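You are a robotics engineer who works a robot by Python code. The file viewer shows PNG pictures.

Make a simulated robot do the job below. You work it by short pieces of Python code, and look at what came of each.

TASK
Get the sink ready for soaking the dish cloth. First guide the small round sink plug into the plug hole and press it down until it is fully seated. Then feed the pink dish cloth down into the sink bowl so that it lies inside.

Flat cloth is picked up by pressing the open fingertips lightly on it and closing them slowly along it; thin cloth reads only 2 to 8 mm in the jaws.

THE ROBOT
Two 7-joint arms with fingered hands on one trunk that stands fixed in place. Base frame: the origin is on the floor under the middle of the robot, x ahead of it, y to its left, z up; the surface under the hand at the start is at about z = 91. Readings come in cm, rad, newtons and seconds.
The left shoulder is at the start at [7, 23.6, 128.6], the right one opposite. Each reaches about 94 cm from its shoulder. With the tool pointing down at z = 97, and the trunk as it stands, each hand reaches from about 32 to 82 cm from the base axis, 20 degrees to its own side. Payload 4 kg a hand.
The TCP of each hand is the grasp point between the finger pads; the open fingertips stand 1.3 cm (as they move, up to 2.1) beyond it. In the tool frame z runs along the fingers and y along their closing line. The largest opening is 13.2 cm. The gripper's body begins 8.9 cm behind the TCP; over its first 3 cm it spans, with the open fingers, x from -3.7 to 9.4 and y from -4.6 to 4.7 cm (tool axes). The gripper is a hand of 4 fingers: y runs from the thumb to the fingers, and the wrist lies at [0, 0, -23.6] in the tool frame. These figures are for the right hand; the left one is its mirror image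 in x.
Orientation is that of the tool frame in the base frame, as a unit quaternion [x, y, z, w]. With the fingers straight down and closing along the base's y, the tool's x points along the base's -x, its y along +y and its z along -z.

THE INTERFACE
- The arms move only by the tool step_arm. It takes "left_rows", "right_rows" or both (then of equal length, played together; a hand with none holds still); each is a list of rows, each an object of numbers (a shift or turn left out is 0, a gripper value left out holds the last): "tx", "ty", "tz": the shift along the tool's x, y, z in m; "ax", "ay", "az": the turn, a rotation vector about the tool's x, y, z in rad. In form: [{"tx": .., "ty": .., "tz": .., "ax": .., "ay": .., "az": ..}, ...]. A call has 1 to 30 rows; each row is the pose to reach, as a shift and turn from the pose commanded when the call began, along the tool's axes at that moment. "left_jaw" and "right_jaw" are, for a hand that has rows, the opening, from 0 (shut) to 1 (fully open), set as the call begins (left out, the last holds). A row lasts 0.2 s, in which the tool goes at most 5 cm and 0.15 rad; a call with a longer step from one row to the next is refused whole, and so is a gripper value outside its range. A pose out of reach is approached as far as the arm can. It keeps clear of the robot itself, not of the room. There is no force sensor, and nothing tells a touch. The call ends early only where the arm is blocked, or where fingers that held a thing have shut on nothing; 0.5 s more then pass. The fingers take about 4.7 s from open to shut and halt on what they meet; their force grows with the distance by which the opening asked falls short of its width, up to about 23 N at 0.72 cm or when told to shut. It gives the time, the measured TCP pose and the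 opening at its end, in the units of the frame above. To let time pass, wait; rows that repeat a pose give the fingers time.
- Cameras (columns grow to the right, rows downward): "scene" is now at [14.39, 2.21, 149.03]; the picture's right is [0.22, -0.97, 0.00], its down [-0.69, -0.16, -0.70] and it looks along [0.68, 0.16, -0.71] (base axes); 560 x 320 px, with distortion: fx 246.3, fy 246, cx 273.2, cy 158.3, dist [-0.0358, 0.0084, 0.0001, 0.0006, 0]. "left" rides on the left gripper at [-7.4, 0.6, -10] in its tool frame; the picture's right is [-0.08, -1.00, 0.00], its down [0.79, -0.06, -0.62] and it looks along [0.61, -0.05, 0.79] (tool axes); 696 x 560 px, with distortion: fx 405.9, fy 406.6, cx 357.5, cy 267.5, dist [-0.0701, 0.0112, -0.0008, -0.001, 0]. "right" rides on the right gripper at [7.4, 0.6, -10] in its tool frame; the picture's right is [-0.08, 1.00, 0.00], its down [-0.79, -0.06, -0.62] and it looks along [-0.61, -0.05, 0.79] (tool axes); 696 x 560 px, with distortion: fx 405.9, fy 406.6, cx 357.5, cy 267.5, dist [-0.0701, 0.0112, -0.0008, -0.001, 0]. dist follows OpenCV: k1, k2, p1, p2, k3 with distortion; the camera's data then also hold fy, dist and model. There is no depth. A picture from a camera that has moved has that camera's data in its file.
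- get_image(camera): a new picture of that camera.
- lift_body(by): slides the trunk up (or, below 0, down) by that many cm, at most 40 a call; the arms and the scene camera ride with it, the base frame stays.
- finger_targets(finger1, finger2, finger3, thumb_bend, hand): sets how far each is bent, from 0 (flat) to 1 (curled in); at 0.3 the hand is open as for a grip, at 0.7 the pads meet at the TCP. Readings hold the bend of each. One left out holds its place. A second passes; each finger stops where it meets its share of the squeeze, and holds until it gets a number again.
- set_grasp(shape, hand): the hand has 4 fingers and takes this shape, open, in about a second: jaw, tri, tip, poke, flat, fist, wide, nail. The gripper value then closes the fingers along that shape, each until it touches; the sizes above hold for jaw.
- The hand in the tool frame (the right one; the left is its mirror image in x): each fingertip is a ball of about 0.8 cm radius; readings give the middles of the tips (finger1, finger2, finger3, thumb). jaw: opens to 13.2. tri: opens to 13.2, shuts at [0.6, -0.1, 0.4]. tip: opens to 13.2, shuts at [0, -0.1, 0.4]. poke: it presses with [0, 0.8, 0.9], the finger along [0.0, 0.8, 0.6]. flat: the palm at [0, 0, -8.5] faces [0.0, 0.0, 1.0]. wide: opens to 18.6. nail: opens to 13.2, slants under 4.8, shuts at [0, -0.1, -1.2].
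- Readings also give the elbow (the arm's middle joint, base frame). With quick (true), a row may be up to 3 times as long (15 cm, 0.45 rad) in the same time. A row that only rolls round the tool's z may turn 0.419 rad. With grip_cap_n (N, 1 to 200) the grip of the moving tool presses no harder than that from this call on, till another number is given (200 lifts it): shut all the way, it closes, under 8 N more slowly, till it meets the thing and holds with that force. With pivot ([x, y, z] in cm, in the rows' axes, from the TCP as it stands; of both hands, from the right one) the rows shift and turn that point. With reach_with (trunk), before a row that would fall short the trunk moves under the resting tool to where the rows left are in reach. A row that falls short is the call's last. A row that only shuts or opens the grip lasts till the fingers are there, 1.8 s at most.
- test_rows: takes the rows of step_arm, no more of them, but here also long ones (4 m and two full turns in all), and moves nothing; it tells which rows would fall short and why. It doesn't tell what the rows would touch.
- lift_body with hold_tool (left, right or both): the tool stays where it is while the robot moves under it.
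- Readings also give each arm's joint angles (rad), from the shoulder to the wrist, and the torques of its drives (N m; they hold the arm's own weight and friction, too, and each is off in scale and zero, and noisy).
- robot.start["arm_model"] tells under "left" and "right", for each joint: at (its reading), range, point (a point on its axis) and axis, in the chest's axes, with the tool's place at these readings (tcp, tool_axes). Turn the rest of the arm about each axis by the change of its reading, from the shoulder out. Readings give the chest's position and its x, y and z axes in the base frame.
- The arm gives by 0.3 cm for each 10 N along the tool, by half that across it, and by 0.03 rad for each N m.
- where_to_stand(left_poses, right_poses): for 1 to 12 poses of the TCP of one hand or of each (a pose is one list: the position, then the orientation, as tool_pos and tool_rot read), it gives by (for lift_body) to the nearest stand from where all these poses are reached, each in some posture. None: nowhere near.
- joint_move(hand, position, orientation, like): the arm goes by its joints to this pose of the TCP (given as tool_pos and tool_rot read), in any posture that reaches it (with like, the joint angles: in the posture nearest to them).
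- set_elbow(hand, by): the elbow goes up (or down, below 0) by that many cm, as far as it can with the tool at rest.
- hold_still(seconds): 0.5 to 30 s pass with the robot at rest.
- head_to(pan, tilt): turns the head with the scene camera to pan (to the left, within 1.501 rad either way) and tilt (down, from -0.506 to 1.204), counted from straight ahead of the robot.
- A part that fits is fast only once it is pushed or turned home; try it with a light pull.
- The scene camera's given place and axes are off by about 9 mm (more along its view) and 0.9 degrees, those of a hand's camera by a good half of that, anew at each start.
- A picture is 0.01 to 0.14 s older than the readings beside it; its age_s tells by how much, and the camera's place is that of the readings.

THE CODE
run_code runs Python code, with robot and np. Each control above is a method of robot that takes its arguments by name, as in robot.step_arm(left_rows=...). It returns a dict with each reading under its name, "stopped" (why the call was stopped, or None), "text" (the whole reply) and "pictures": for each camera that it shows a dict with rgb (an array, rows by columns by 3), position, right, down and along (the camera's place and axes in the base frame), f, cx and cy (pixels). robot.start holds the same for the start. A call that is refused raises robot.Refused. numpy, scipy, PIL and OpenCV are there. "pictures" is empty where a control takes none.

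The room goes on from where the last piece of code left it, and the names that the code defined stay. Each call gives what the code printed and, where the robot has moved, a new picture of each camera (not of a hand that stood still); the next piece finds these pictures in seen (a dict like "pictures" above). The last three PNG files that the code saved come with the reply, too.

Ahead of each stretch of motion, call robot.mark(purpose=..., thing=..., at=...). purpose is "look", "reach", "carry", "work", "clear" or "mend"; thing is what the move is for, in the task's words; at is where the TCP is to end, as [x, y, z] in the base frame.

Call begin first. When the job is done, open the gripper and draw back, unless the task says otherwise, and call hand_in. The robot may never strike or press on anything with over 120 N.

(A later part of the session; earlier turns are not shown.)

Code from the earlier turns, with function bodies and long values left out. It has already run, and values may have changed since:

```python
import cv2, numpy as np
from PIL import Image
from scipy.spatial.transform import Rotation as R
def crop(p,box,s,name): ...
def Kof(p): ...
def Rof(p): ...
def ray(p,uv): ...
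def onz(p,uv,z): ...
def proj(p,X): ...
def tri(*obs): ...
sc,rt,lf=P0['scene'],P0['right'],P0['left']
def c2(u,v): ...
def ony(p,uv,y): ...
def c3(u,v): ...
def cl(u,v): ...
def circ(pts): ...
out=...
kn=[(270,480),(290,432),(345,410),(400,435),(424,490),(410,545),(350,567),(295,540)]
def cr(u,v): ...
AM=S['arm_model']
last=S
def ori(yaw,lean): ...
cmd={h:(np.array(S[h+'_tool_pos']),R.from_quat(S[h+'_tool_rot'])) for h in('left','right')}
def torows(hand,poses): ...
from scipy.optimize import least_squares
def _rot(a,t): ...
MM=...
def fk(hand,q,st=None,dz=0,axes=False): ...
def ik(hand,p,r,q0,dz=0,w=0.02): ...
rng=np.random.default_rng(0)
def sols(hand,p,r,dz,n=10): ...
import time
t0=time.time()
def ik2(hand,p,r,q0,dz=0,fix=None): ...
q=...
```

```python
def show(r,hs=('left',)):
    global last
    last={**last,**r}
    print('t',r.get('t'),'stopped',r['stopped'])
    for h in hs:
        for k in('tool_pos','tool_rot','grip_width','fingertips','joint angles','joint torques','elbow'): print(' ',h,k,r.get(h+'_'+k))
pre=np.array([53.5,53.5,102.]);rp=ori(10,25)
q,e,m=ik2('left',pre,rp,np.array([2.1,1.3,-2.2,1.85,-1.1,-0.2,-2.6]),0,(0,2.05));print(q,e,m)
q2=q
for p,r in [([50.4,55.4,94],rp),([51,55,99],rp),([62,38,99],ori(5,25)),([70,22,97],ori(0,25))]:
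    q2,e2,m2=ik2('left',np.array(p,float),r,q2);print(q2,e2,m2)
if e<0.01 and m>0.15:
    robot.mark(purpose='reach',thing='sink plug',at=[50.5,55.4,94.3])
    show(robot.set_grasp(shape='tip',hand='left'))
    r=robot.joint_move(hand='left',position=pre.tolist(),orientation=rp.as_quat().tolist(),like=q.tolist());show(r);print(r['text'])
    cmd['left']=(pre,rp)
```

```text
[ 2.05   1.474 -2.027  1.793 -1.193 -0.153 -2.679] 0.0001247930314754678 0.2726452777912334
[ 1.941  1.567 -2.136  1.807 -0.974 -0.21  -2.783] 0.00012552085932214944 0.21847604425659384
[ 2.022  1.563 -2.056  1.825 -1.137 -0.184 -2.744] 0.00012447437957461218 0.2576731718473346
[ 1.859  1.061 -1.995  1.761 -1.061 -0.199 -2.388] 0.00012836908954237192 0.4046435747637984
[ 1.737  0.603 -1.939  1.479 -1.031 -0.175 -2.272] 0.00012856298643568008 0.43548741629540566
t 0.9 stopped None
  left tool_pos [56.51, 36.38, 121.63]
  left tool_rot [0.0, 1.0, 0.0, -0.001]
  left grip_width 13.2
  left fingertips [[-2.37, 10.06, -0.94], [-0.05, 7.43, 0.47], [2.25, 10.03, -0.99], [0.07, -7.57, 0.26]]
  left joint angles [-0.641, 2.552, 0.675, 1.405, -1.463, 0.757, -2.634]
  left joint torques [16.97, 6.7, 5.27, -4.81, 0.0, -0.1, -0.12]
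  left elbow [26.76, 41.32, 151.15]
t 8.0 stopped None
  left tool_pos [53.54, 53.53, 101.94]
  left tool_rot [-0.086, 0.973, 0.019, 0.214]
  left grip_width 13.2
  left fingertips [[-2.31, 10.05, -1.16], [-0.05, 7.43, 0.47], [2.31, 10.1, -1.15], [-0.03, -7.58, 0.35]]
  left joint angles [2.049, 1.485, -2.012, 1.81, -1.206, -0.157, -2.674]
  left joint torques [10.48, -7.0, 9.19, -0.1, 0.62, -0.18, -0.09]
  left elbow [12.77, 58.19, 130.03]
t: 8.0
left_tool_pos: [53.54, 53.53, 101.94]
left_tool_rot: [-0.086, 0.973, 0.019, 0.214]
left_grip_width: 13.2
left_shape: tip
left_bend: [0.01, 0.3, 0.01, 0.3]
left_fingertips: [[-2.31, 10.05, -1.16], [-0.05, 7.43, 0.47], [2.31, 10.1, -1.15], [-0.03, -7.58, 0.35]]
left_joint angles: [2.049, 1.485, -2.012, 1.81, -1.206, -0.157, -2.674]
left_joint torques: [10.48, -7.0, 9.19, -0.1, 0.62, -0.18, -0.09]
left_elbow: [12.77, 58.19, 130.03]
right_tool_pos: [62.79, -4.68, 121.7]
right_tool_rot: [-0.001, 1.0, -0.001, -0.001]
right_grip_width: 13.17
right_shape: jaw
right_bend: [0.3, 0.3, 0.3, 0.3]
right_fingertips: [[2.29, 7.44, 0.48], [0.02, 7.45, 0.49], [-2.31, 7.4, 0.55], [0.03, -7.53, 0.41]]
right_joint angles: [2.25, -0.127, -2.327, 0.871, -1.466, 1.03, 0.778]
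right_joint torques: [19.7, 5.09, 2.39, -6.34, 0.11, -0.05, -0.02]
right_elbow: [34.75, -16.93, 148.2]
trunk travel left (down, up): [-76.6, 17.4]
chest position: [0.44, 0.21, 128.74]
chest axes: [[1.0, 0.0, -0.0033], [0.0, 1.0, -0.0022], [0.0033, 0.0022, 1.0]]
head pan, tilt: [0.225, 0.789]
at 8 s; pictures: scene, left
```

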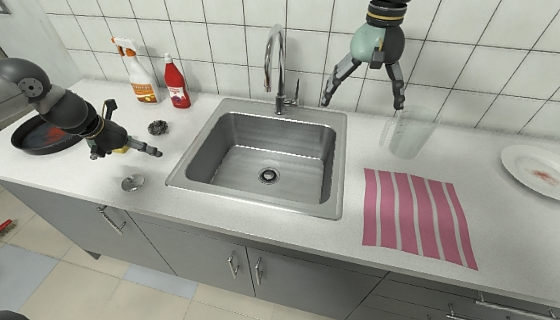

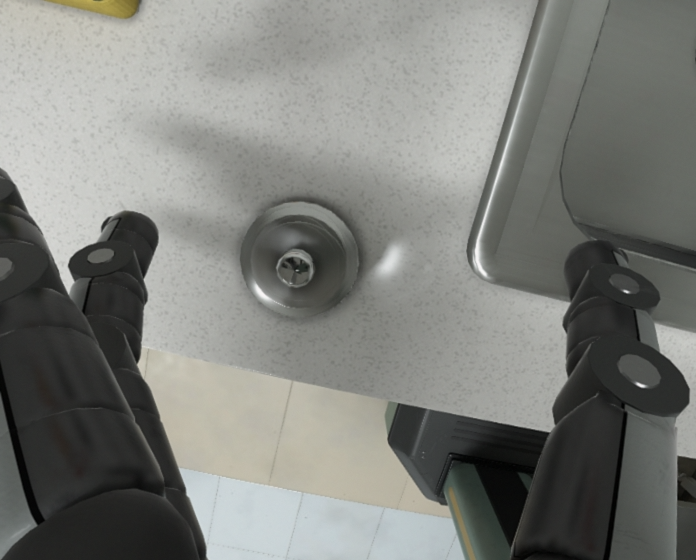

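```python
L1=seen['left'];S1=seen['scene']
crop(L1,(230,190,370,330),6,'a.png')
crop(S1,(0,50,200,210),5,'b.png')
print({k:v for k,v in L1.items() if k!='rgb'})
```

```text
{'position': array([ 55.9 ,  54.57, 114.14]), 'right': array([ 0.243, -0.97 ,  0.034]), 'down': array([-0.946, -0.229,  0.231]), 'along': array([-0.216, -0.088, -0.972]), 'f': 405.9, 'cx': 357.5, 'cy': 267.5, 'fy': 406.6, 'dist': array([-0.07 ,  0.011, -0.001, -0.001,  0.   ]), 'model': 'radial', 'age_s': 0.105}
at 8 s; pictures: a.png, b.png
```

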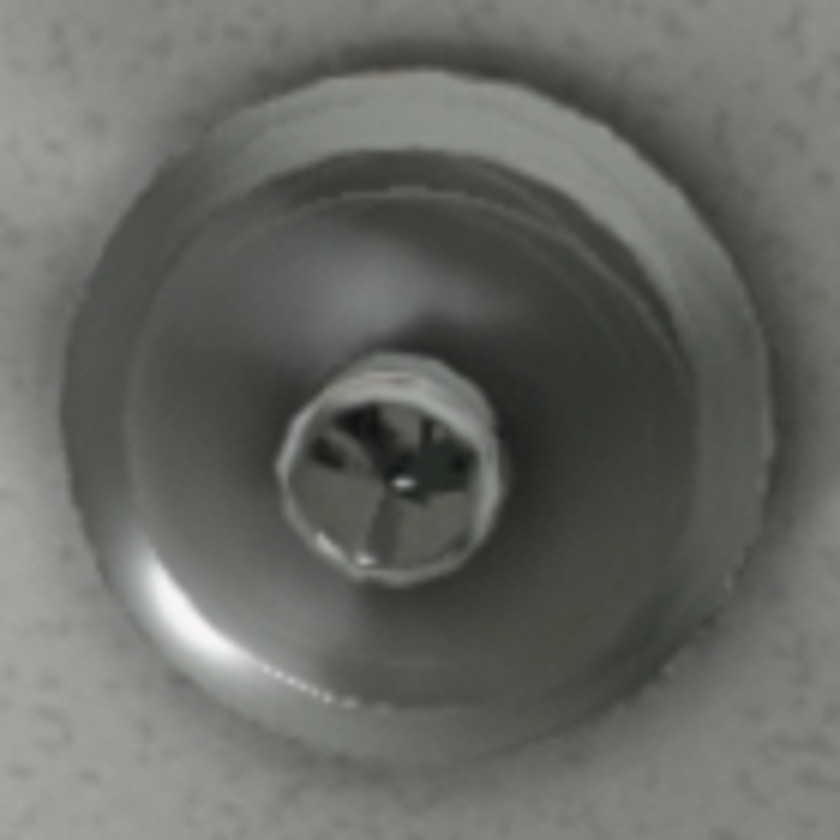

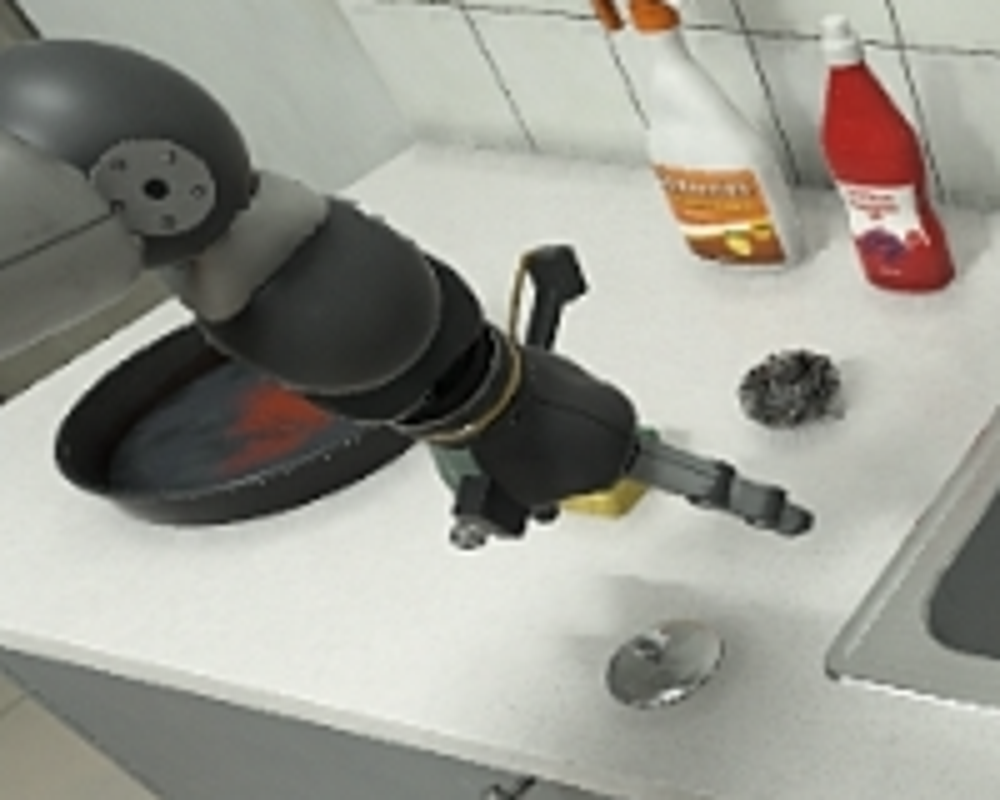

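```python
def cc(box,s): return lambda u,v:(box[0]+(u+.5)/s-.5,box[1]+(v+.5)/s-.5)
f=cc((230,190),6)
out1=[(60,410),(90,275),(170,160),(290,88),(420,68),(540,92),(660,165),(745,290),(774,430),(740,575),(650,690),(105,595)]
kn1=[(277,470),(300,410),(345,368),(400,352),(460,372),(500,425),(506,480),(470,552),(400,586),(330,570),(290,525)]
top1=[(292,480),(320,420),(385,397),(450,418),(481,480),(455,545),(390,572),(320,540)]
top0=[(277,480),(295,442),(335,445),(375,470),(395,515),(380,550),(335,558),(293,528)]
sh1=[(128,430),(170,305),(270,220),(410,188),(550,225),(660,315),(697,440),(660,570),(400,707),(270,670)]
sh0=[(200,350),(240,275),(350,255),(470,290),(560,370),(590,450),(580,550),(530,615),(450,640),(370,625)]
for z in (91,91.5,92,92.5): print('rim',z,circ([onz(L1,f(*q),z) for q in out1]),circ([onz(lf,cl(*q),z) for q in out]))
for z in (92,92.5,93): print('shoulder',z,circ([onz(L1,f(*q),z) for q in sh1]),circ([onz(lf,cl(*q),z) for q in sh0]))
for z in (93,93.5,94,94.5): print('knob',z,circ([onz(L1,f(*q),z) for q in kn1]),circ([onz(lf,cl(*q),z) for q in kn]))
for z in (93,93.5,94,94.5): print('top',z,circ([onz(L1,f(*q),z) for q in top1]),circ([onz(lf,cl(*q),z) for q in top0]))
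def tips(hand,st=None):
    st=st or last
    return R.from_quat(st[hand+'_tool_rot']).apply(st[hand+'_fingertips'])+st[hand+'_tool_pos']
def overlay(p,balls,box,s,name,rings=()):
    im=np.array(Image.fromarray(p['rgb']).crop(box).resize(((box[2]-box[0])*s,(box[3]-box[1])*s),Image.BICUBIC))
    im=(255*(im/255.)**0.7).astype(np.uint8)
    th=np.linspace(0,2*np.pi,40)
    def dr(X,col):
        for u,v in proj(p,X): cv2.circle(im,(int(round((u+.5-box[0])*s-.5)),int(round((v+.5-box[1])*s-.5))),1,col,-1)
    for c,rad in balls:
        d=c-p['position'];d/=np.linalg.norm(d);a=np.cross(d,[1,0,0.3]);a/=np.linalg.norm(a);b=np.cross(d,a)
        dr(c+rad*(np.outer(np.cos(th),a)+np.outer(np.sin(th),b)),(255,0,0))
    for c,rad in rings: dr(np.array(c)+rad*np.c_[np.cos(th),np.sin(th),0*th],(0,255,0))
    Image.fromarray(im).save(name)
T=tips('left');print(T)
overlay(L1,[(t,0.8) for t in T],(0,150,696,350),2,'a.png')
print('edge',onz(L1,(150,348),91),onz(L1,(540,429),91),onz(lf,(145,181),91),onz(lf,(690,220),91))
```

```text
rim 91 (array([50.314, 55.868]), np.float64(3.473), np.float64(0.022)) (array([50.093, 55.887]), np.float64(3.389), np.float64(0.039))
rim 91.5 (array([50.434, 55.84 ]), np.float64(3.398), np.float64(0.021)) (array([50.262, 55.654]), np.float64(3.347), np.float64(0.039))
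rim 92 (array([50.555, 55.812]), np.float64(3.323), np.float64(0.021)) (array([50.43 , 55.422]), np.float64(3.305), np.float64(0.038))
rim 92.5 (array([50.676, 55.784]), np.float64(3.248), np.float64(0.02)) (array([50.599, 55.189]), np.float64(3.264), np.float64(0.038))
shoulder 92 (array([50.336, 55.792]), np.float64(2.558), np.float64(0.065)) (array([50.4  , 55.537]), np.float64(2.734), np.float64(0.057))
shoulder 92.5 (array([50.461, 55.764]), np.float64(2.501), np.float64(0.064)) (array([50.569, 55.303]), np.float64(2.7), np.float64(0.056))
shoulder 93 (array([50.587, 55.737]), np.float64(2.443), np.float64(0.062)) (array([50.738, 55.069]), np.float64(2.665), np.float64(0.055))
knob 93 (array([50.387, 55.884]), np.float64(1.041), np.float64(0.036)) (array([50.152, 55.836]), np.float64(1.093), np.float64(0.066))
knob 93.5 (array([50.517, 55.853]), np.float64(1.016), np.float64(0.035)) (array([50.329, 55.592]), np.float64(1.079), np.float64(0.065))
knob 94 (array([50.647, 55.822]), np.float64(0.991), np.float64(0.034)) (array([50.505, 55.348]), np.float64(1.064), np.float64(0.064))
knob 94.5 (array([50.778, 55.791]), np.float64(0.967), np.float64(0.033)) (array([50.682, 55.104]), np.float64(1.05), np.float64(0.063))
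top 93 (array([50.262, 55.91 ]), np.float64(0.819), np.float64(0.017)) (array([49.994, 56.059]), np.float64(0.815), np.float64(0.026))
top 93.5 (array([50.395, 55.879]), np.float64(0.799), np.float64(0.016)) (array([50.173, 55.812]), np.float64(0.804), np.float64(0.025))
top 94 (array([50.529, 55.847]), np.float64(0.78), np.float64(0.016)) (array([50.352, 55.565]), np.float64(0.794), np.float64(0.025))
top 94.5 (array([50.662, 55.815]), np.float64(0.761), np.float64(0.016)) (array([50.53 , 55.318]), np.float64(0.783), np.float64(0.025))
[[ 53.362  63.706 103.964]
 [ 52.475  60.887 101.536]
 [ 49.229  63.021 102.016]
 [ 55.041  46.098 101.634]]
edge [42.803 63.672 91.   ] [42.759 37.675 91.   ] [42.516 58.838 91.   ] [42.533 -5.57  91.   ]
at 8 s; pictures: a.png
```

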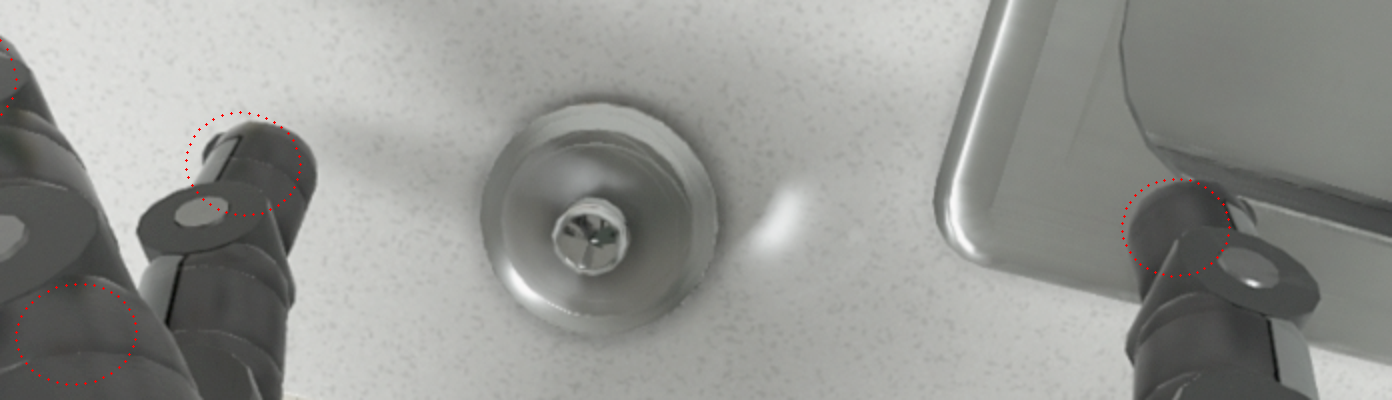

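```python
from scipy.interpolate import PchipInterpolator
from scipy.spatial.transform import Slerp
def path(hand,wps,n,ease=True):
    ps=[cmd[hand][0]]+[np.array(p,float) for p,_ in wps];rs=[cmd[hand][1]]+[r for _,r in wps]
    d=np.r_[0,np.cumsum([max(np.linalg.norm(ps[i+1]-ps[i]),20*(rs[i].inv()*rs[i+1]).magnitude(),1e-3) for i in range(len(wps))])]
    fp=PchipInterpolator(d,np.array(ps));fr=Slerp(d,R.concatenate(rs))
    u=np.arange(1,n+1)/n
    if ease: u=0.35*u+0.65*(3*u**2-2*u**3)
    u=np.clip(u,0,1)*d[-1]
    return [(fp(s),fr(s)) for s in u]
def move(hand,wps,n,jaw=None,ease=True,test=False,**kw):
    poses=path(hand,wps,n,ease);a={hand+'_rows':torows(hand,poses)}
    if test: 
        t=robot.test_rows(**a)['text'];print(t);return t
    if jaw is not None:a[hand+'_jaw']=jaw
    r=robot.step_arm(**a,**kw);show(r,(hand,))
    if r['stopped']: print(r['text']);cmd[hand]=(np.array(r[hand+'_tool_pos']),R.from_quat(r[hand+'_tool_rot']))
    else: cmd[hand]=poses[-1]
    print('  cmd',cmd[hand][0],'err',np.array(r[hand+'_tool_pos'])-cmd[hand][0])
    return r
tz=rp.apply([0,0,1])
tgt=np.array([50.45,55.9,95.0])-0.9*tz
robot.mark(purpose='reach',thing='sink plug',at=tgt.tolist())
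r=move('left',[(tgt+[0.1,-0.1,2],rp),(tgt,rp)],13,jaw=0.3)
print(tips('left'))
```

```text
t 10.9 stopped None
  left tool_pos [50.11, 55.82, 95.88]
  left tool_rot [-0.086, 0.973, 0.019, 0.214]
  left grip_width 3.87
  left fingertips [[-2.33, 9.97, -1.09], [0.04, 2.78, 0.54], [2.26, 9.98, -1.01], [0.07, -2.97, 0.44]]
  left joint angles [1.944, 1.6, -2.056, 1.834, -1.058, -0.206, -2.784]
  left joint torques [8.63, -4.48, 8.92, 0.06, 0.79, -0.33, -0.14]
  left elbow [9.39, 58.2, 128.12]
  cmd [50.075 55.834 95.816] err [ 0.035 -0.014  0.064]
[[49.993 65.926 97.849]
 [49.81  58.59  95.374]
 [45.922 65.211 95.85 ]
 [50.75  52.917 95.451]]
at 11 s; pictures: scene, left
```

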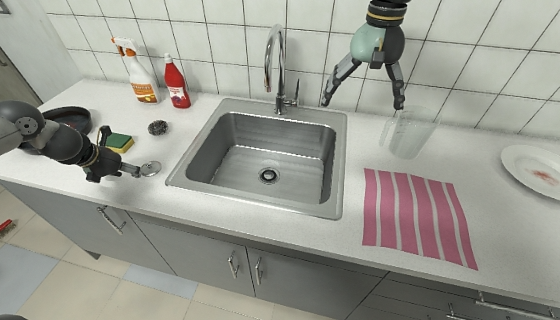

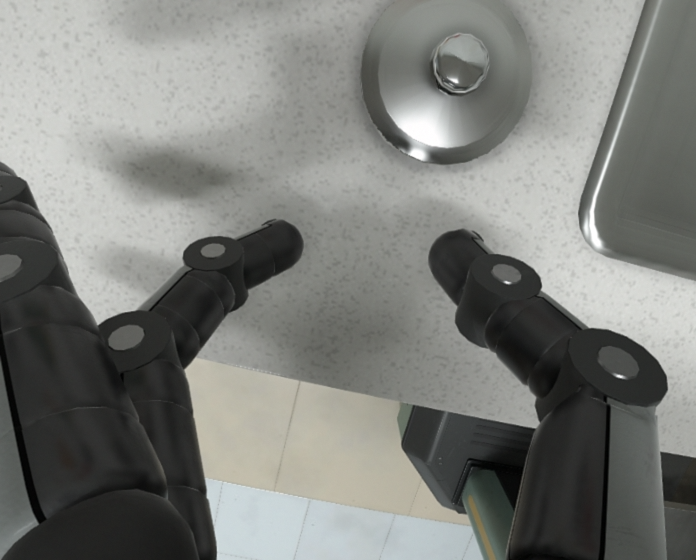

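```python
L2=seen['left'];S2=seen['scene']
g=robot.get_image(camera='left');L2b=g['pictures']['left']
print(np.abs(cv2.GaussianBlur(L2b['rgb'],(5,5),0).astype(float)-cv2.GaussianBlur(L2['rgb'],(5,5),0))[0:180,350:540].max())
crop(L2b,(350,0,545,180),5,'a.png')
crop(S2,(70,110,200,210),8,'b.png')
overlay(L2b,[(t,0.8) for t in tips('left')],(150,150,600,350),3,'c.png')
# counter height from the speckle
def ortho(p,x0,x1,y0,y1,z,res=0.04):
    xs=np.arange(x1,x0,-res);ys=np.arange(y1,y0,-res);X,Y=np.meshgrid(xs,ys,indexing='ij')
    uv=proj(p,np.c_[X.ravel(),Y.ravel(),np.full(X.size,z)]).reshape(*X.shape,2).astype(np.float32)
    return cv2.remap(p['rgb'],uv[...,0],uv[...,1],cv2.INTER_LINEAR)
def hp(im):
    g=cv2.cvtColor(im,cv2.COLOR_RGB2GRAY).astype(np.float32);return cv2.GaussianBlur(g,(0,0),1)-cv2.GaussianBlur(g,(0,0),5)
for z in(90,90.5,91,91.5):
    o=[]
    for bx in[(55,58.5,59,63),(43.3,46,53,56.5),(49,53,47,51)]:
        s,c=cv2.phaseCorrelate(hp(ortho(L1,*bx,z)),hp(ortho(L2b,*bx,z)));o.append((np.round(np.array(s)*.04,3),round(c,2)))
    print(z,o)
```

```text
11.0
90 [(array([-0.038, -0.136]), 0.19), (array([0.067, 0.071]), 0.63), (array([-0.046,  0.098]), -0.05)]
90.5 [(array([-0.152,  0.971]), 0.01), (array([0.015, 0.121]), 0.38), (array([ 0.348, -0.024]), 0.02)]
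91 [(array([-0.073,  0.043]), 0.25), (array([-0.063,  0.119]), 0.68), (array([0.075, 0.137]), 0.07)]
91.5 [(array([ 0.287, -0.187]), -0.02), (array([-0.259,  0.476]), 0.03), (array([ 0.131, -0.096]), -0.03)]
at 11 s; pictures: a.png, b.png, c.png
```

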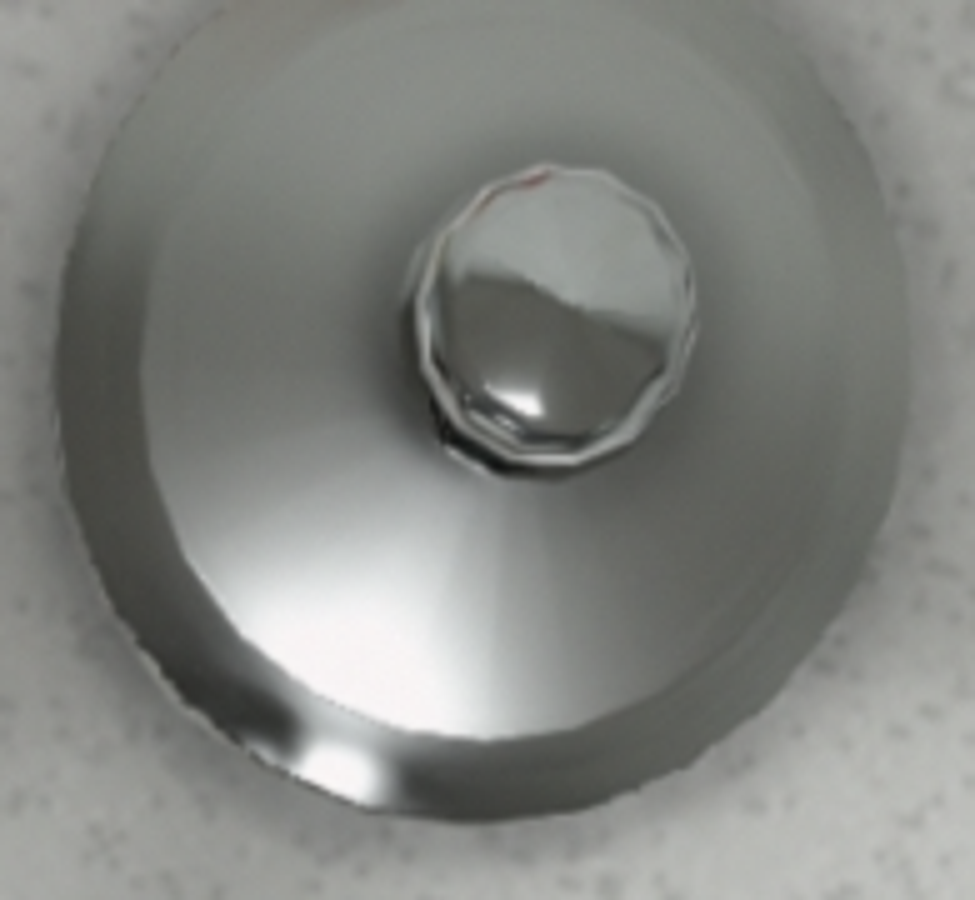

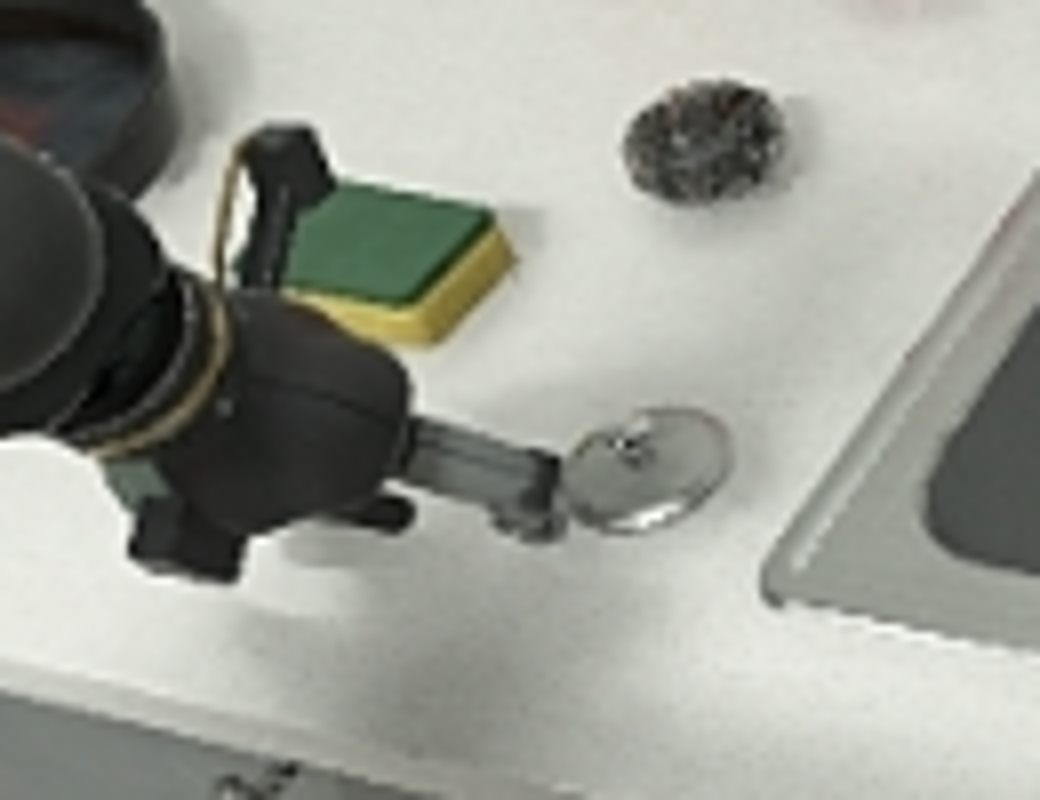

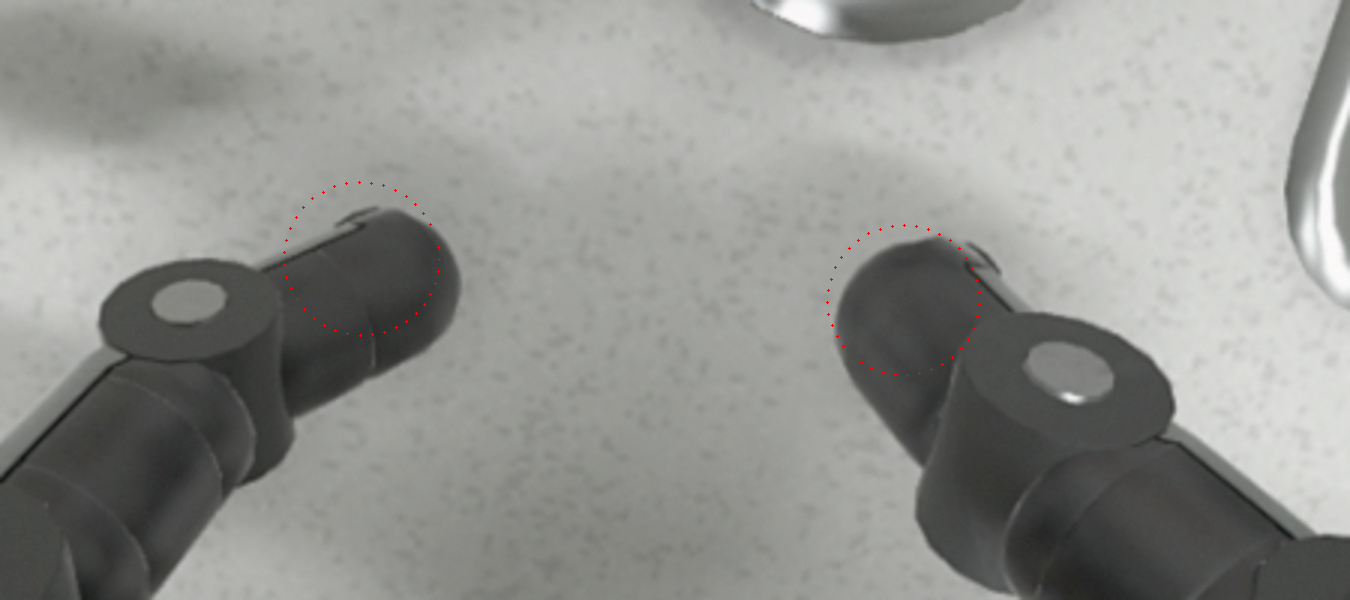

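```python
f2=cc((350,0),5)
out2=[(225,0),(150,70),(85,190),(56,350),(70,510),(135,645),(250,755),(370,808),(480,823),(600,807),(700,760),(810,660),(885,520),(912,350),(890,190),(830,65)]
kn2=[(415,310),(440,230),(490,182),(545,164),(605,172),(660,207),(692,270),(695,335),(672,400),(630,448),(560,468),(490,455),(440,400)]
sh2=[(142,370),(150,460),(185,560),(250,648),(360,718),(480,742),(600,722),(700,665),(790,555),(830,420),(820,230)]
for z in (91,91.5,92,92.5): print('rim',z,circ([onz(L2b,f2(*q),z) for q in out2]),circ([onz(L1,f(*q),z) for q in out1])[1],'sh',circ([onz(L2b,f2(*q),z) for q in sh2]))
for z in (93,93.5,94,94.5): print('knob',z,circ([onz(L2b,f2(*q),z) for q in kn2]))
def matches(pa,pb,cs,z=91,h=1.0,sr=0.7):
    o=[]
    for x,y in cs:
        A=hp(ortho(pa,x-h,x+h,y-h,y+h,z));B=hp(ortho(pb,x-h-sr,x+h+sr,y-h-sr,y+h+sr,z))
        m=cv2.matchTemplate(B,A,cv2.TM_CCOEFF_NORMED);_,v,_,(j,i)=cv2.minMaxLoc(m)
        if v>0.45 and 0<i<m.shape[0]-1 and 0<j<m.shape[1]-1 and A.std()>0.3:
            di=(m[i-1,j]-m[i+1,j])/(2*(m[i-1,j]-2*v+m[i+1,j]));dj=(m[i,j-1]-m[i,j+1])/(2*(m[i,j-1]-2*v+m[i,j+1]))
            o.append((proj(pa,[x,y,z])[0],proj(pb,[x+sr-(i+di)*.04,y+sr-(j+dj)*.04,z])[0],v))
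    return o
ms=matches(L1,L2b,[(x,y) for x in np.arange(44.5,59,1.5) for y in np.arange(47.5,66,1.5)])
Z=np.array([[*tri((L1,a),(L2b,b))[0],tri((L1,a),(L2b,b))[1][0],v] for a,b,v in ms]);print(len(Z));print(Z[::3]);print(np.median(Z[:,2]))
```

```text
rim 91 (array([57.002, 53.676]), np.float64(3.512), np.float64(0.024)) 3.473 sh (array([56.987, 53.649]), np.float64(2.837), np.float64(0.018))
rim 91.5 (array([56.864, 53.769]), np.float64(3.41), np.float64(0.023)) 3.398 sh (array([56.849, 53.742]), np.float64(2.755), np.float64(0.017))
rim 92 (array([56.726, 53.861]), np.float64(3.307), np.float64(0.023)) 3.323 sh (array([56.711, 53.836]), np.float64(2.672), np.float64(0.017))
rim 92.5 (array([56.588, 53.954]), np.float64(3.204), np.float64(0.022)) 3.248 sh (array([56.574, 53.929]), np.float64(2.589), np.float64(0.016))
knob 93 (array([56.941, 53.698]), np.float64(1.016), np.float64(0.01))
knob 93.5 (array([56.787, 53.802]), np.float64(0.982), np.float64(0.01))
knob 94 (array([56.633, 53.906]), np.float64(0.949), np.float64(0.01))
knob 94.5 (array([56.478, 54.01 ]), np.float64(0.915), np.float64(0.009))
42
[[44.34  48.94  90.78   0.05   0.94 ]
 [44.23  53.47  90.57   0.05   0.892]
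 [43.93  58.15  89.91   0.03   0.927]
 [45.71  55.    90.39   0.03   0.674]
 [50.31  61.24  90.19   0.02   0.627]
 [51.94  48.93  90.79   0.03   0.682]
 [51.9   64.26  90.47   0.04   0.821]
 [53.45  48.93  90.77   0.03   0.893]
 [53.44  62.72  90.45   0.03   0.885]
 [54.97  47.45  90.92   0.04   0.93 ]
 [54.99  59.62  90.51   0.02   0.896]
 [54.98  64.21  90.57   0.04   0.681]
 [56.49  48.94  90.82   0.02   0.826]
 [56.52  61.15  90.55   0.02   0.849]]
90.535
at 11 s; pictures: none, as the robot has not moved
```

```python
mid=np.array([0.05,-0.1,0.49])
tgt=np.array([56.88,53.95,93.1])-rp.apply(mid)
robot.mark(purpose='reach',thing='sink plug',at=tgt.tolist())
r=move('left',[(tgt+[-1.0,0.2,2.3],rp),(tgt+[0,0,1.4],rp),(tgt,rp)],10)
print(tips('left'))
```

```text
t 13.4 stopped None
  left tool_pos [56.61, 54.0, 93.53]
  left tool_rot [-0.085, 0.973, 0.019, 0.214]
  left grip_width 3.87
  left fingertips [[-2.33, 9.97, -1.09], [0.04, 2.78, 0.54], [2.26, 9.98, -1.01], [0.04, -2.97, 0.31]]
  left joint angles [1.873, 1.367, -2.136, 1.667, -0.906, -0.157, -2.704]
  left joint torques [12.17, -3.17, 8.32, -0.18, 0.84, -0.3, -0.19]
  left elbow [16.92, 56.83, 130.11]
  cmd [56.703 54.02  93.565] err [-0.093 -0.02  -0.035]
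[[56.513 64.105 95.503]
 [56.315 56.771 93.025]
 [52.441 63.399 93.504]
 [57.218 51.092 93.23 ]]
at 13 s; pictures: scene, left
```

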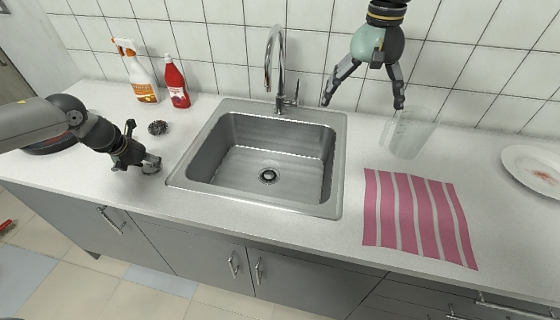

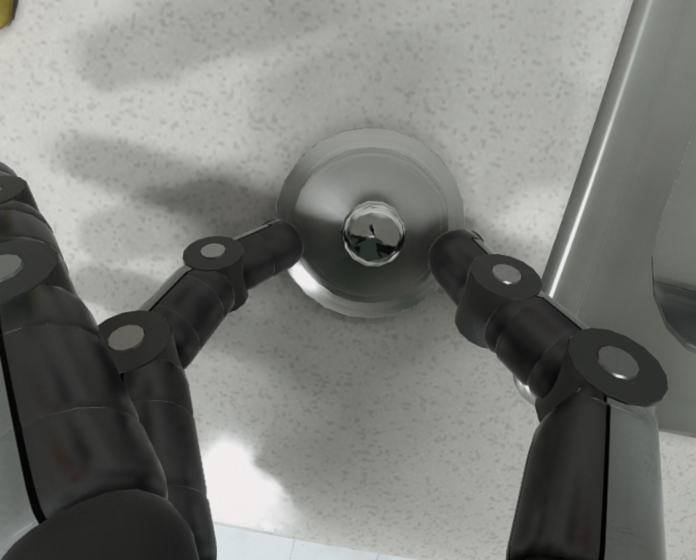

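```python
L3=seen['left']
def edgefit(p,c0,r0,z,w=0.25,angs=None):
    g=cv2.GaussianBlur(cv2.cvtColor(p['rgb'],cv2.COLOR_RGB2GRAY).astype(np.float32),(0,0),0.8);pts=[]
    rs=np.linspace(r0-w,r0+w,41)
    for a in (np.arange(0,360,6) if angs is None else angs):
        a=np.radians(a);X=np.c_[c0[0]+rs*np.cos(a),c0[1]+rs*np.sin(a),0*rs+z];uv=proj(p,X).astype(np.float32)
        v=cv2.remap(g,uv[None,:,0],uv[None,:,1],cv2.INTER_LINEAR)[0];d=np.abs(v[4:]-v[:-4]);i=d.argmax()+2
        if d.max()>3: pts.append(uv[i])
    pts=np.array(pts)
    for _ in range(3):
        W=np.array([onz(p,q,z) for q in pts]);c,rr,s=circ(W);pts=pts[np.abs(np.linalg.norm(W[:,:2]-c,axis=1)-rr)<1.5*s+0.005]
    return pts
c0=onz(L3,(371,223),91.7);e3=edgefit(L3,c0,3.37,91.7)
k3=edgefit(L3,onz(L3,(374,233),93.4),1.0,93.4,0.1)
for z in (91,91.3,91.6,91.9): print('rim',z,circ([onz(L3,q,z) for q in e3]),circ([onz(L2b,f2(*q),z) for q in out2]))
for z in (92.8,93.1,93.4): print('knob',z,circ([onz(L3,q,z) for q in k3]),circ([onz(L2b,f2(*q),z) for q in kn2]))
ms=matches(L3,L2b,[(x,y) for x in np.arange(44.5,60,1.0) for y in np.arange(47.5,66,1.5)],z=90.7)
Z=np.array([[*tri((L3,a),(L2b,b))[0],tri((L3,a),(L2b,b))[1][0],v] for a,b,v in ms]);print(len(Z));print(Z[::4]);print(np.median(Z[:,2]))
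overlay(L3,[(t,0.8) for t in tips('left')],(240,110,500,330),4,'a.png')
```

```text
rim 91 (array([57.37 , 53.484]), np.float64(3.456), np.float64(0.015)) (array([57.002, 53.676]), np.float64(3.512), np.float64(0.024))
rim 91.3 (array([57.405, 53.514]), np.float64(3.385), np.float64(0.015)) (array([56.919, 53.732]), np.float64(3.451), np.float64(0.024))
rim 91.6 (array([57.44 , 53.544]), np.float64(3.314), np.float64(0.014)) (array([56.836, 53.787]), np.float64(3.389), np.float64(0.023))
rim 91.9 (array([57.474, 53.573]), np.float64(3.243), np.float64(0.014)) (array([56.753, 53.843]), np.float64(3.327), np.float64(0.023))
knob 92.8 (array([57.384, 53.515]), np.float64(1.018), np.float64(0.032)) (array([57.003, 53.656]), np.float64(1.029), np.float64(0.011))
knob 93.1 (array([57.423, 53.548]), np.float64(0.995), np.float64(0.031)) (array([56.911, 53.719]), np.float64(1.009), np.float64(0.01))
knob 93.4 (array([57.462, 53.581]), np.float64(0.971), np.float64(0.03)) (array([56.818, 53.781]), np.float64(0.989), np.float64(0.01))
46
[[44.62  49.06  90.82   0.01   0.908]
 [45.58  50.54  90.78   0.01   0.486]
 [46.56  53.52  90.76   0.01   0.784]
 [48.53  55.02  90.74   0.02   0.862]
 [49.52  56.52  90.72   0.02   0.872]
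 [51.61  47.61  90.91   0.01   0.574]
 [52.21  46.99  90.24   0.26   0.461]
 [52.51  55.03  90.72   0.03   0.62 ]
 [53.49  62.57  90.65   0.04   0.558]
 [55.5   56.22  91.06   0.26   0.488]
 [56.72  52.31  91.88   0.08   0.471]
 [58.53  53.65  90.64   0.16   0.566]]
90.755
at 13 s; pictures: a.png
```

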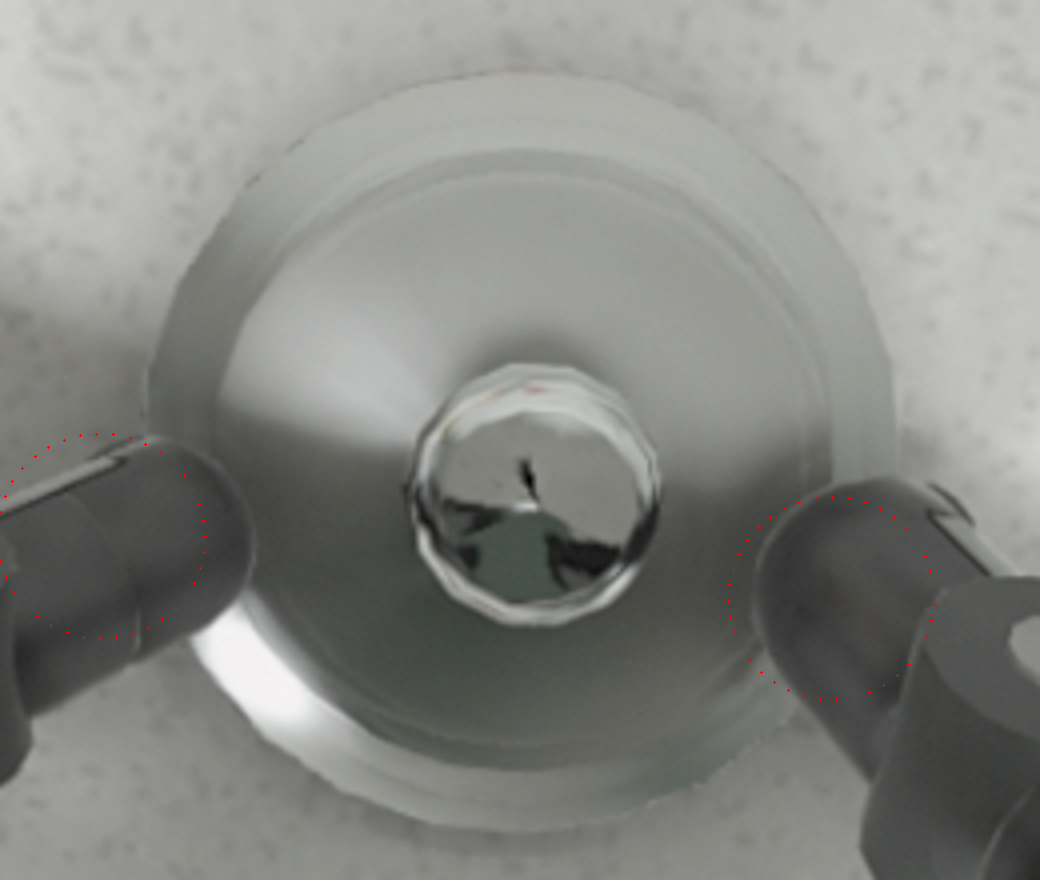

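```python
S3=seen['scene']
ims=[np.array(Image.fromarray(s['rgb']).crop((130,150,175,185)).resize((675,525),Image.BICUBIC)) for s in (S2,S3)]
Image.fromarray(np.vstack(ims)).save('a.png')
print(S2['position'],S3['position'],S2['along'],S3['along'])
for s in (S2,S3):
    g=cv2.cvtColor(s['rgb'],cv2.COLOR_RGB2GRAY);print(g[160:179:2,152:166])
print(cv2.phaseCorrelate(hp(S2['rgb'][110:230,165:350]),hp(S3['rgb'][110:230,165:350])))
def enh(p,box,s,name):
    im=np.array(Image.fromarray(p['rgb']).crop(box).resize(((box[2]-box[0])*s,(box[3]-box[1])*s),Image.LANCZOS));Image.fromarray(im).save(name)
enh(lf,(115,65,200,155),11,'b.png')
e1=edgefit(L1,[50.43,55.84],3.4,91.5,0.2);e2=edgefit(L2b,[56.86,53.77],3.41,91.5,0.15,np.arange(50,300,5));e0=edgefit(lf,[50.26,55.65],3.35,91.5,0.2)
for z in(90.5,91,91.5,92):
    print(z,[circ([onz(p,q,z) for q in e]) for p,e in((lf,e0),(L1,e1),(L2b,e2),(L3,e3))])
```

```text
[ 14.26   2.34 149.04] [ 14.33   2.33 149.05] [ 0.685  0.156 -0.712] [ 0.685  0.156 -0.712]
[[174 161 169 167 176 182 179 175 174 175 177 170 182 182]
 [131 137 138 142 137 134 117 135 166 179 173 176 179 180]
 [125 132 142 147 147 149 148 138 132 156 175 175 175 176]
 [128 136 140 141 147 150 153 147 141 150 171 170 173 178]
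 [124 125 130 138 144 150 144 147 132 145 174 171 173 177]
 [125 131 139 143 128 122 136 117 148 172 173 178 179 185]
 [122 138 150 144 112  98 150 179 179 173 172 177 187 196]
 [250 153 147 140 172 184 184 184 187 198 201 202 205 207]
 [181 186 194 189 193 197 201 195 204 211 214 210 212 218]
 [191 195 201 201 202 205 210 213 215 216 218 211 211 219]]
[[110 110 110 111 112 116 111  46  38 126 172 159 170 167]
 [108  89  86  87  83  64  54  43  58 130 165 171 170 172]
 [100  71  55  61  66  64  49  47  83 121 134 173 167 168]
 [ 96  61  57  73  58  46  42  60  90 132 133 165 166 169]
 [ 94  91  93  95  87  84  67  78  91  88 119 157 158 163]
 [ 93  91  95 101  74  42  47  54  83 121 122 145 150 154]
 [ 77  59  60  55  53  62  97 111 117 120 122 134 147 153]
 [ 80  76  77  94 105 109 113 116 117 122 129 137 145 149]
 [113 116 114 113 117 119 120 120 127 134 139 142 147 155]
 [116 121 124 127 131 134 134 139 140 143 146 143 149 159]]
((-0.05575010400235669, -0.025501120699395585), 0.9654121417138312)
90.5 [(array([49.904, 56.124]), np.float64(3.455), np.float64(0.027)), (array([50.217, 55.895]), np.float64(3.51), np.float64(0.015)), (array([57.139, 53.596]), np.float64(3.59), np.float64(0.011)), (array([57.313, 53.435]), np.float64(3.574), np.float64(0.016))]
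91 [(array([50.073, 55.892]), np.float64(3.413), np.float64(0.026)), (array([50.337, 55.867]), np.float64(3.436), np.float64(0.014)), (array([57.001, 53.689]), np.float64(3.488), np.float64(0.01)), (array([57.37 , 53.484]), np.float64(3.456), np.float64(0.015))]
91.5 [(array([50.242, 55.659]), np.float64(3.371), np.float64(0.026)), (array([50.457, 55.839]), np.float64(3.362), np.float64(0.014)), (array([56.863, 53.781]), np.float64(3.386), np.float64(0.01)), (array([57.428, 53.534]), np.float64(3.338), np.float64(0.015))]
92 [(array([50.411, 55.426]), np.float64(3.329), np.float64(0.026)), (array([50.578, 55.811]), np.float64(3.288), np.float64(0.014)), (array([56.725, 53.873]), np.float64(3.284), np.float64(0.01)), (array([57.486, 53.583]), np.float64(3.22), np.float64(0.014))]
at 13 s; pictures: a.png, b.png
```

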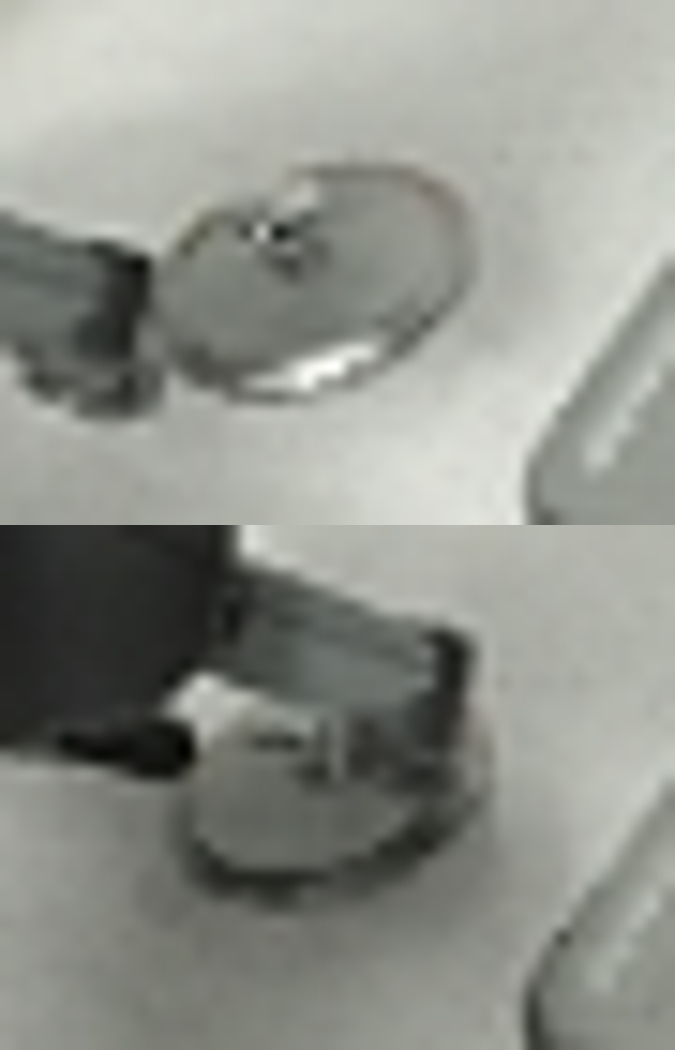

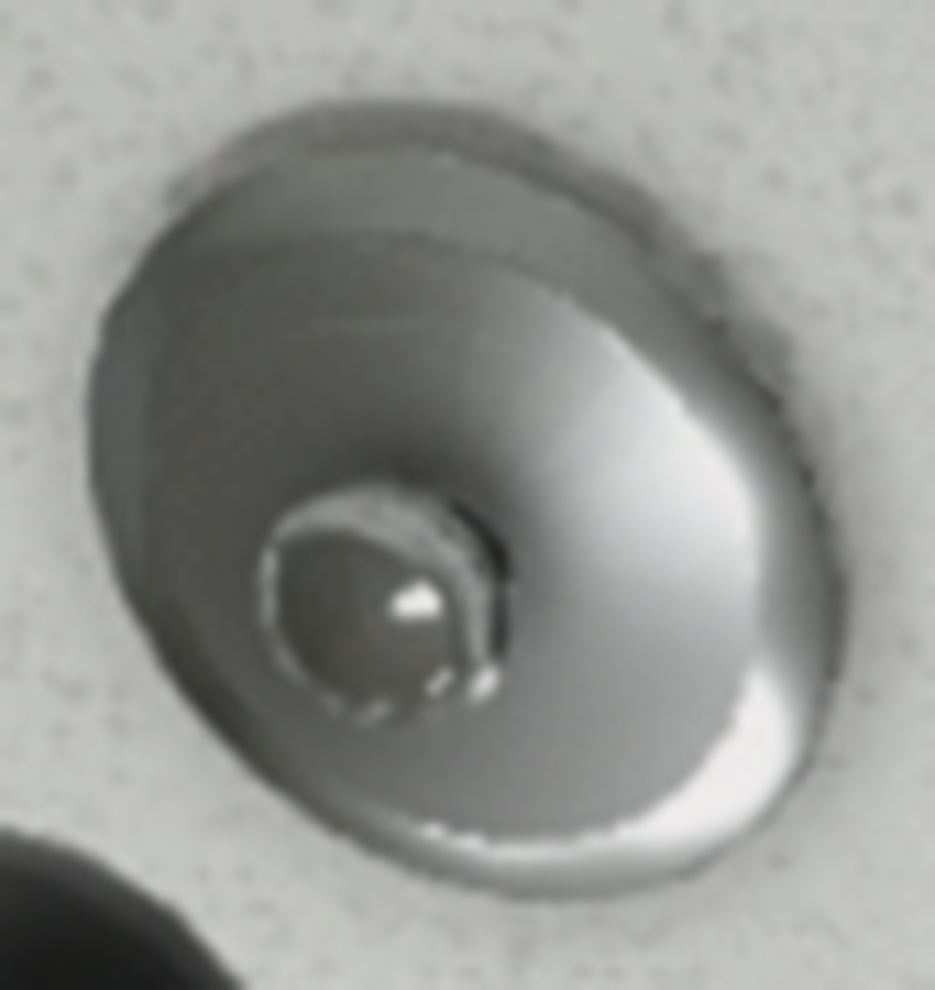

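```python
vm=onz(L3,(366,252),93.1);d=np.array([57.40,53.51,92.62])-vm;print(vm,d)
tgt=np.array(last['left_tool_pos'])+d+[0.04,0,0]
robot.mark(purpose='reach',thing='sink plug',at=tgt.tolist())
r=move('left',[(tgt,rp)],3,jaw=0.22)
Lx=robot.get_image(camera='left')['pictures']['left']
ex=edgefit(Lx,[57.4,53.51],3.41,91.2);cx_=circ([onz(Lx,q,91.2) for q in ex]);vm=onz(Lx,(366,252),92.62);print(cx_,vm)
overlay(Lx,[(t,0.8) for t in tips('left')],(240,130,500,350),3,'a.png')
if np.linalg.norm(cx_[0]-vm[:2])<0.2:
    r=move('left',[(tgt,rp)],5,jaw=0.0,grip_cap_n=12)
```

```text
[56.813 53.637 93.1  ] [ 0.587 -0.127 -0.48 ]
t 14.5 stopped None
  left tool_pos [57.2, 53.91, 93.22]
  left tool_rot [-0.086, 0.973, 0.018, 0.215]
  left grip_width 2.73
  left fingertips [[-2.3, 9.77, -0.92], [0.0, 2.01, 0.46], [2.29, 9.81, -0.88], [0.06, -2.1, 0.32]]
  left joint angles [1.857, 1.346, -2.136, 1.646, -0.887, -0.15, -2.7]
  left joint torques [11.52, -3.62, 7.64, -0.8, 0.65, 0.05, -0.12]
  left elbow [17.64, 56.75, 130.01]
  cmd [57.237 53.873 93.05 ] err [-0.037  0.037  0.17 ]
(array([57.42, 53.5 ]), np.float64(3.411), np.float64(0.018)) [57.339 53.607 92.62 ]
t 16.4 stopped None
  left tool_pos [57.35, 53.71, 93.21]
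  left tool_rot [-0.086, 0.973, 0.016, 0.214]
  left grip_width 1.58
  left fingertips [[-2.26, 8.95, -0.18], [-0.02, 1.55, 0.51], [2.37, 8.82, -0.21], [0.0, -1.65, 0.36]]
  left joint angles [1.859, 1.346, -2.135, 1.644, -0.887, -0.148, -2.7]
  left joint torques [10.54, -2.99, 7.18, -0.29, 0.27, -0.37, -0.26]
  left elbow [17.64, 56.75, 130.01]
  cmd [57.237 53.873 93.05 ] err [ 0.113 -0.163  0.16 ]
at 16 s; pictures: scene, left, a.png
```

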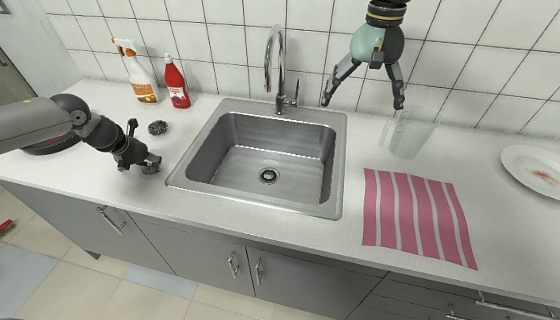

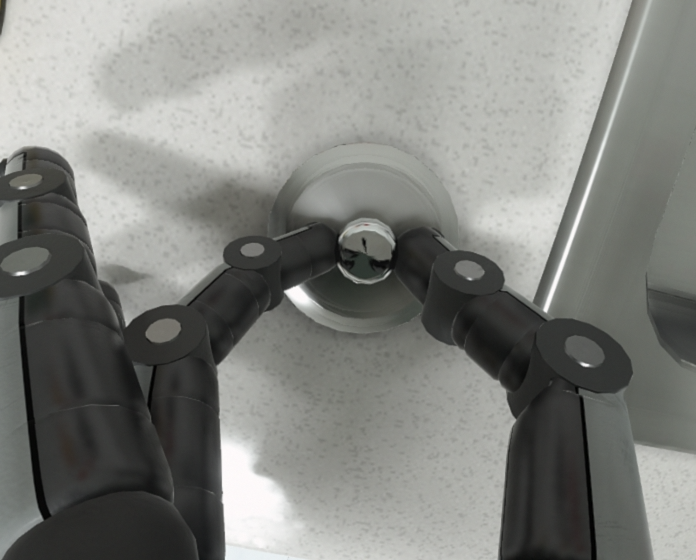

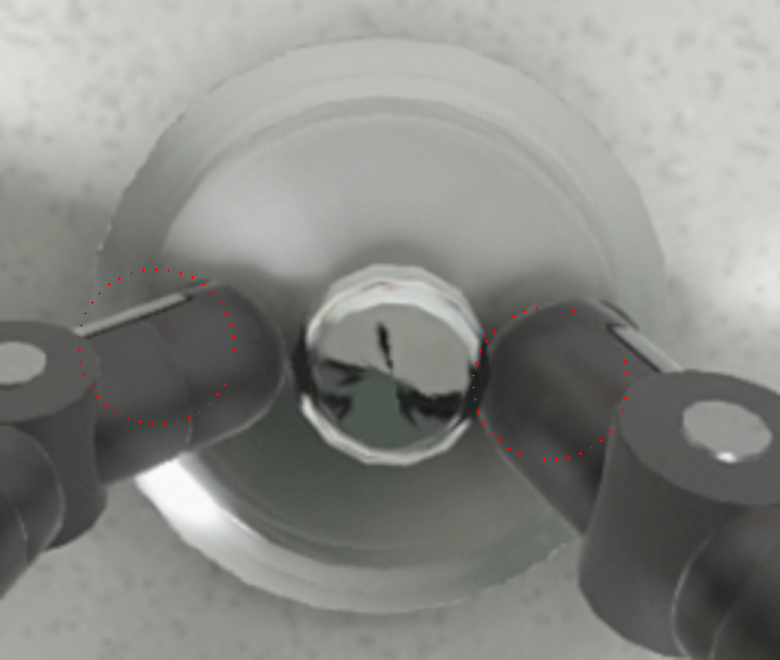

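```python
L4=seen['left'];G4=dict(last)
e4=edgefit(L4,[57.42,53.5],3.41,91.2,0.2,list(range(-60,80,5))+list(range(130,250,5)));c4=circ([onz(L4,q,91.2) for q in e4]);print(c4)
# plug rim centre and axis in the camera frame
plug_c=(np.r_[c4[0],91.2]-L4['position'])@Rof(L4);plug_n=np.array([0,0,1.])@Rof(L4);print(plug_c,plug_n)
r0=ori(0,25);p=cmd['left'][0]
wps=[(p+[0,0,2.5],rp),(p+[1,-3,5.5],rp),([63,36,99.5],ori(5,25)),([67,22,98],r0)]
t=move('left',wps,22,test=True)
if 'fall short' not in t:
    robot.mark(purpose='carry',thing='sink plug',at=[77.7,19.3,75.5])
    r=move('left',wps,22)
```

```text
(array([57.429, 53.551]), np.float64(3.411), np.float64(0.013))
[ 0.219 -0.884 14.395] [ 0.037  0.228 -0.973]
every row is in reach
left fingertips at the last pose, as now bent (base frame): [[69.0, 30.9, 99.1], [67.2, 23.5, 97.5], [64.8, 30.9, 97.2], [67.2, 20.3, 97.6]]
t 21.2 stopped None
  left tool_pos [67.02, 21.98, 97.94]
  left tool_rot [-0.001, 0.977, 0.001, 0.215]
  left grip_width 1.44
  left fingertips [[-2.31, 7.95, 0.22], [-0.03, 1.57, 0.57], [2.28, 7.88, 0.4], [0.0, -1.65, 0.36]]
  left joint angles [1.817, 0.653, -1.997, 1.646, -1.042, -0.194, -2.162]
  left joint torques [19.85, 0.62, 8.26, -1.7, 0.53, -0.52, -0.19]
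  left elbow [35.75, 42.46, 134.41]
  cmd [67. 22. 98.] err [ 0.02 -0.02 -0.06]
at 21 s; pictures: scene, left
```

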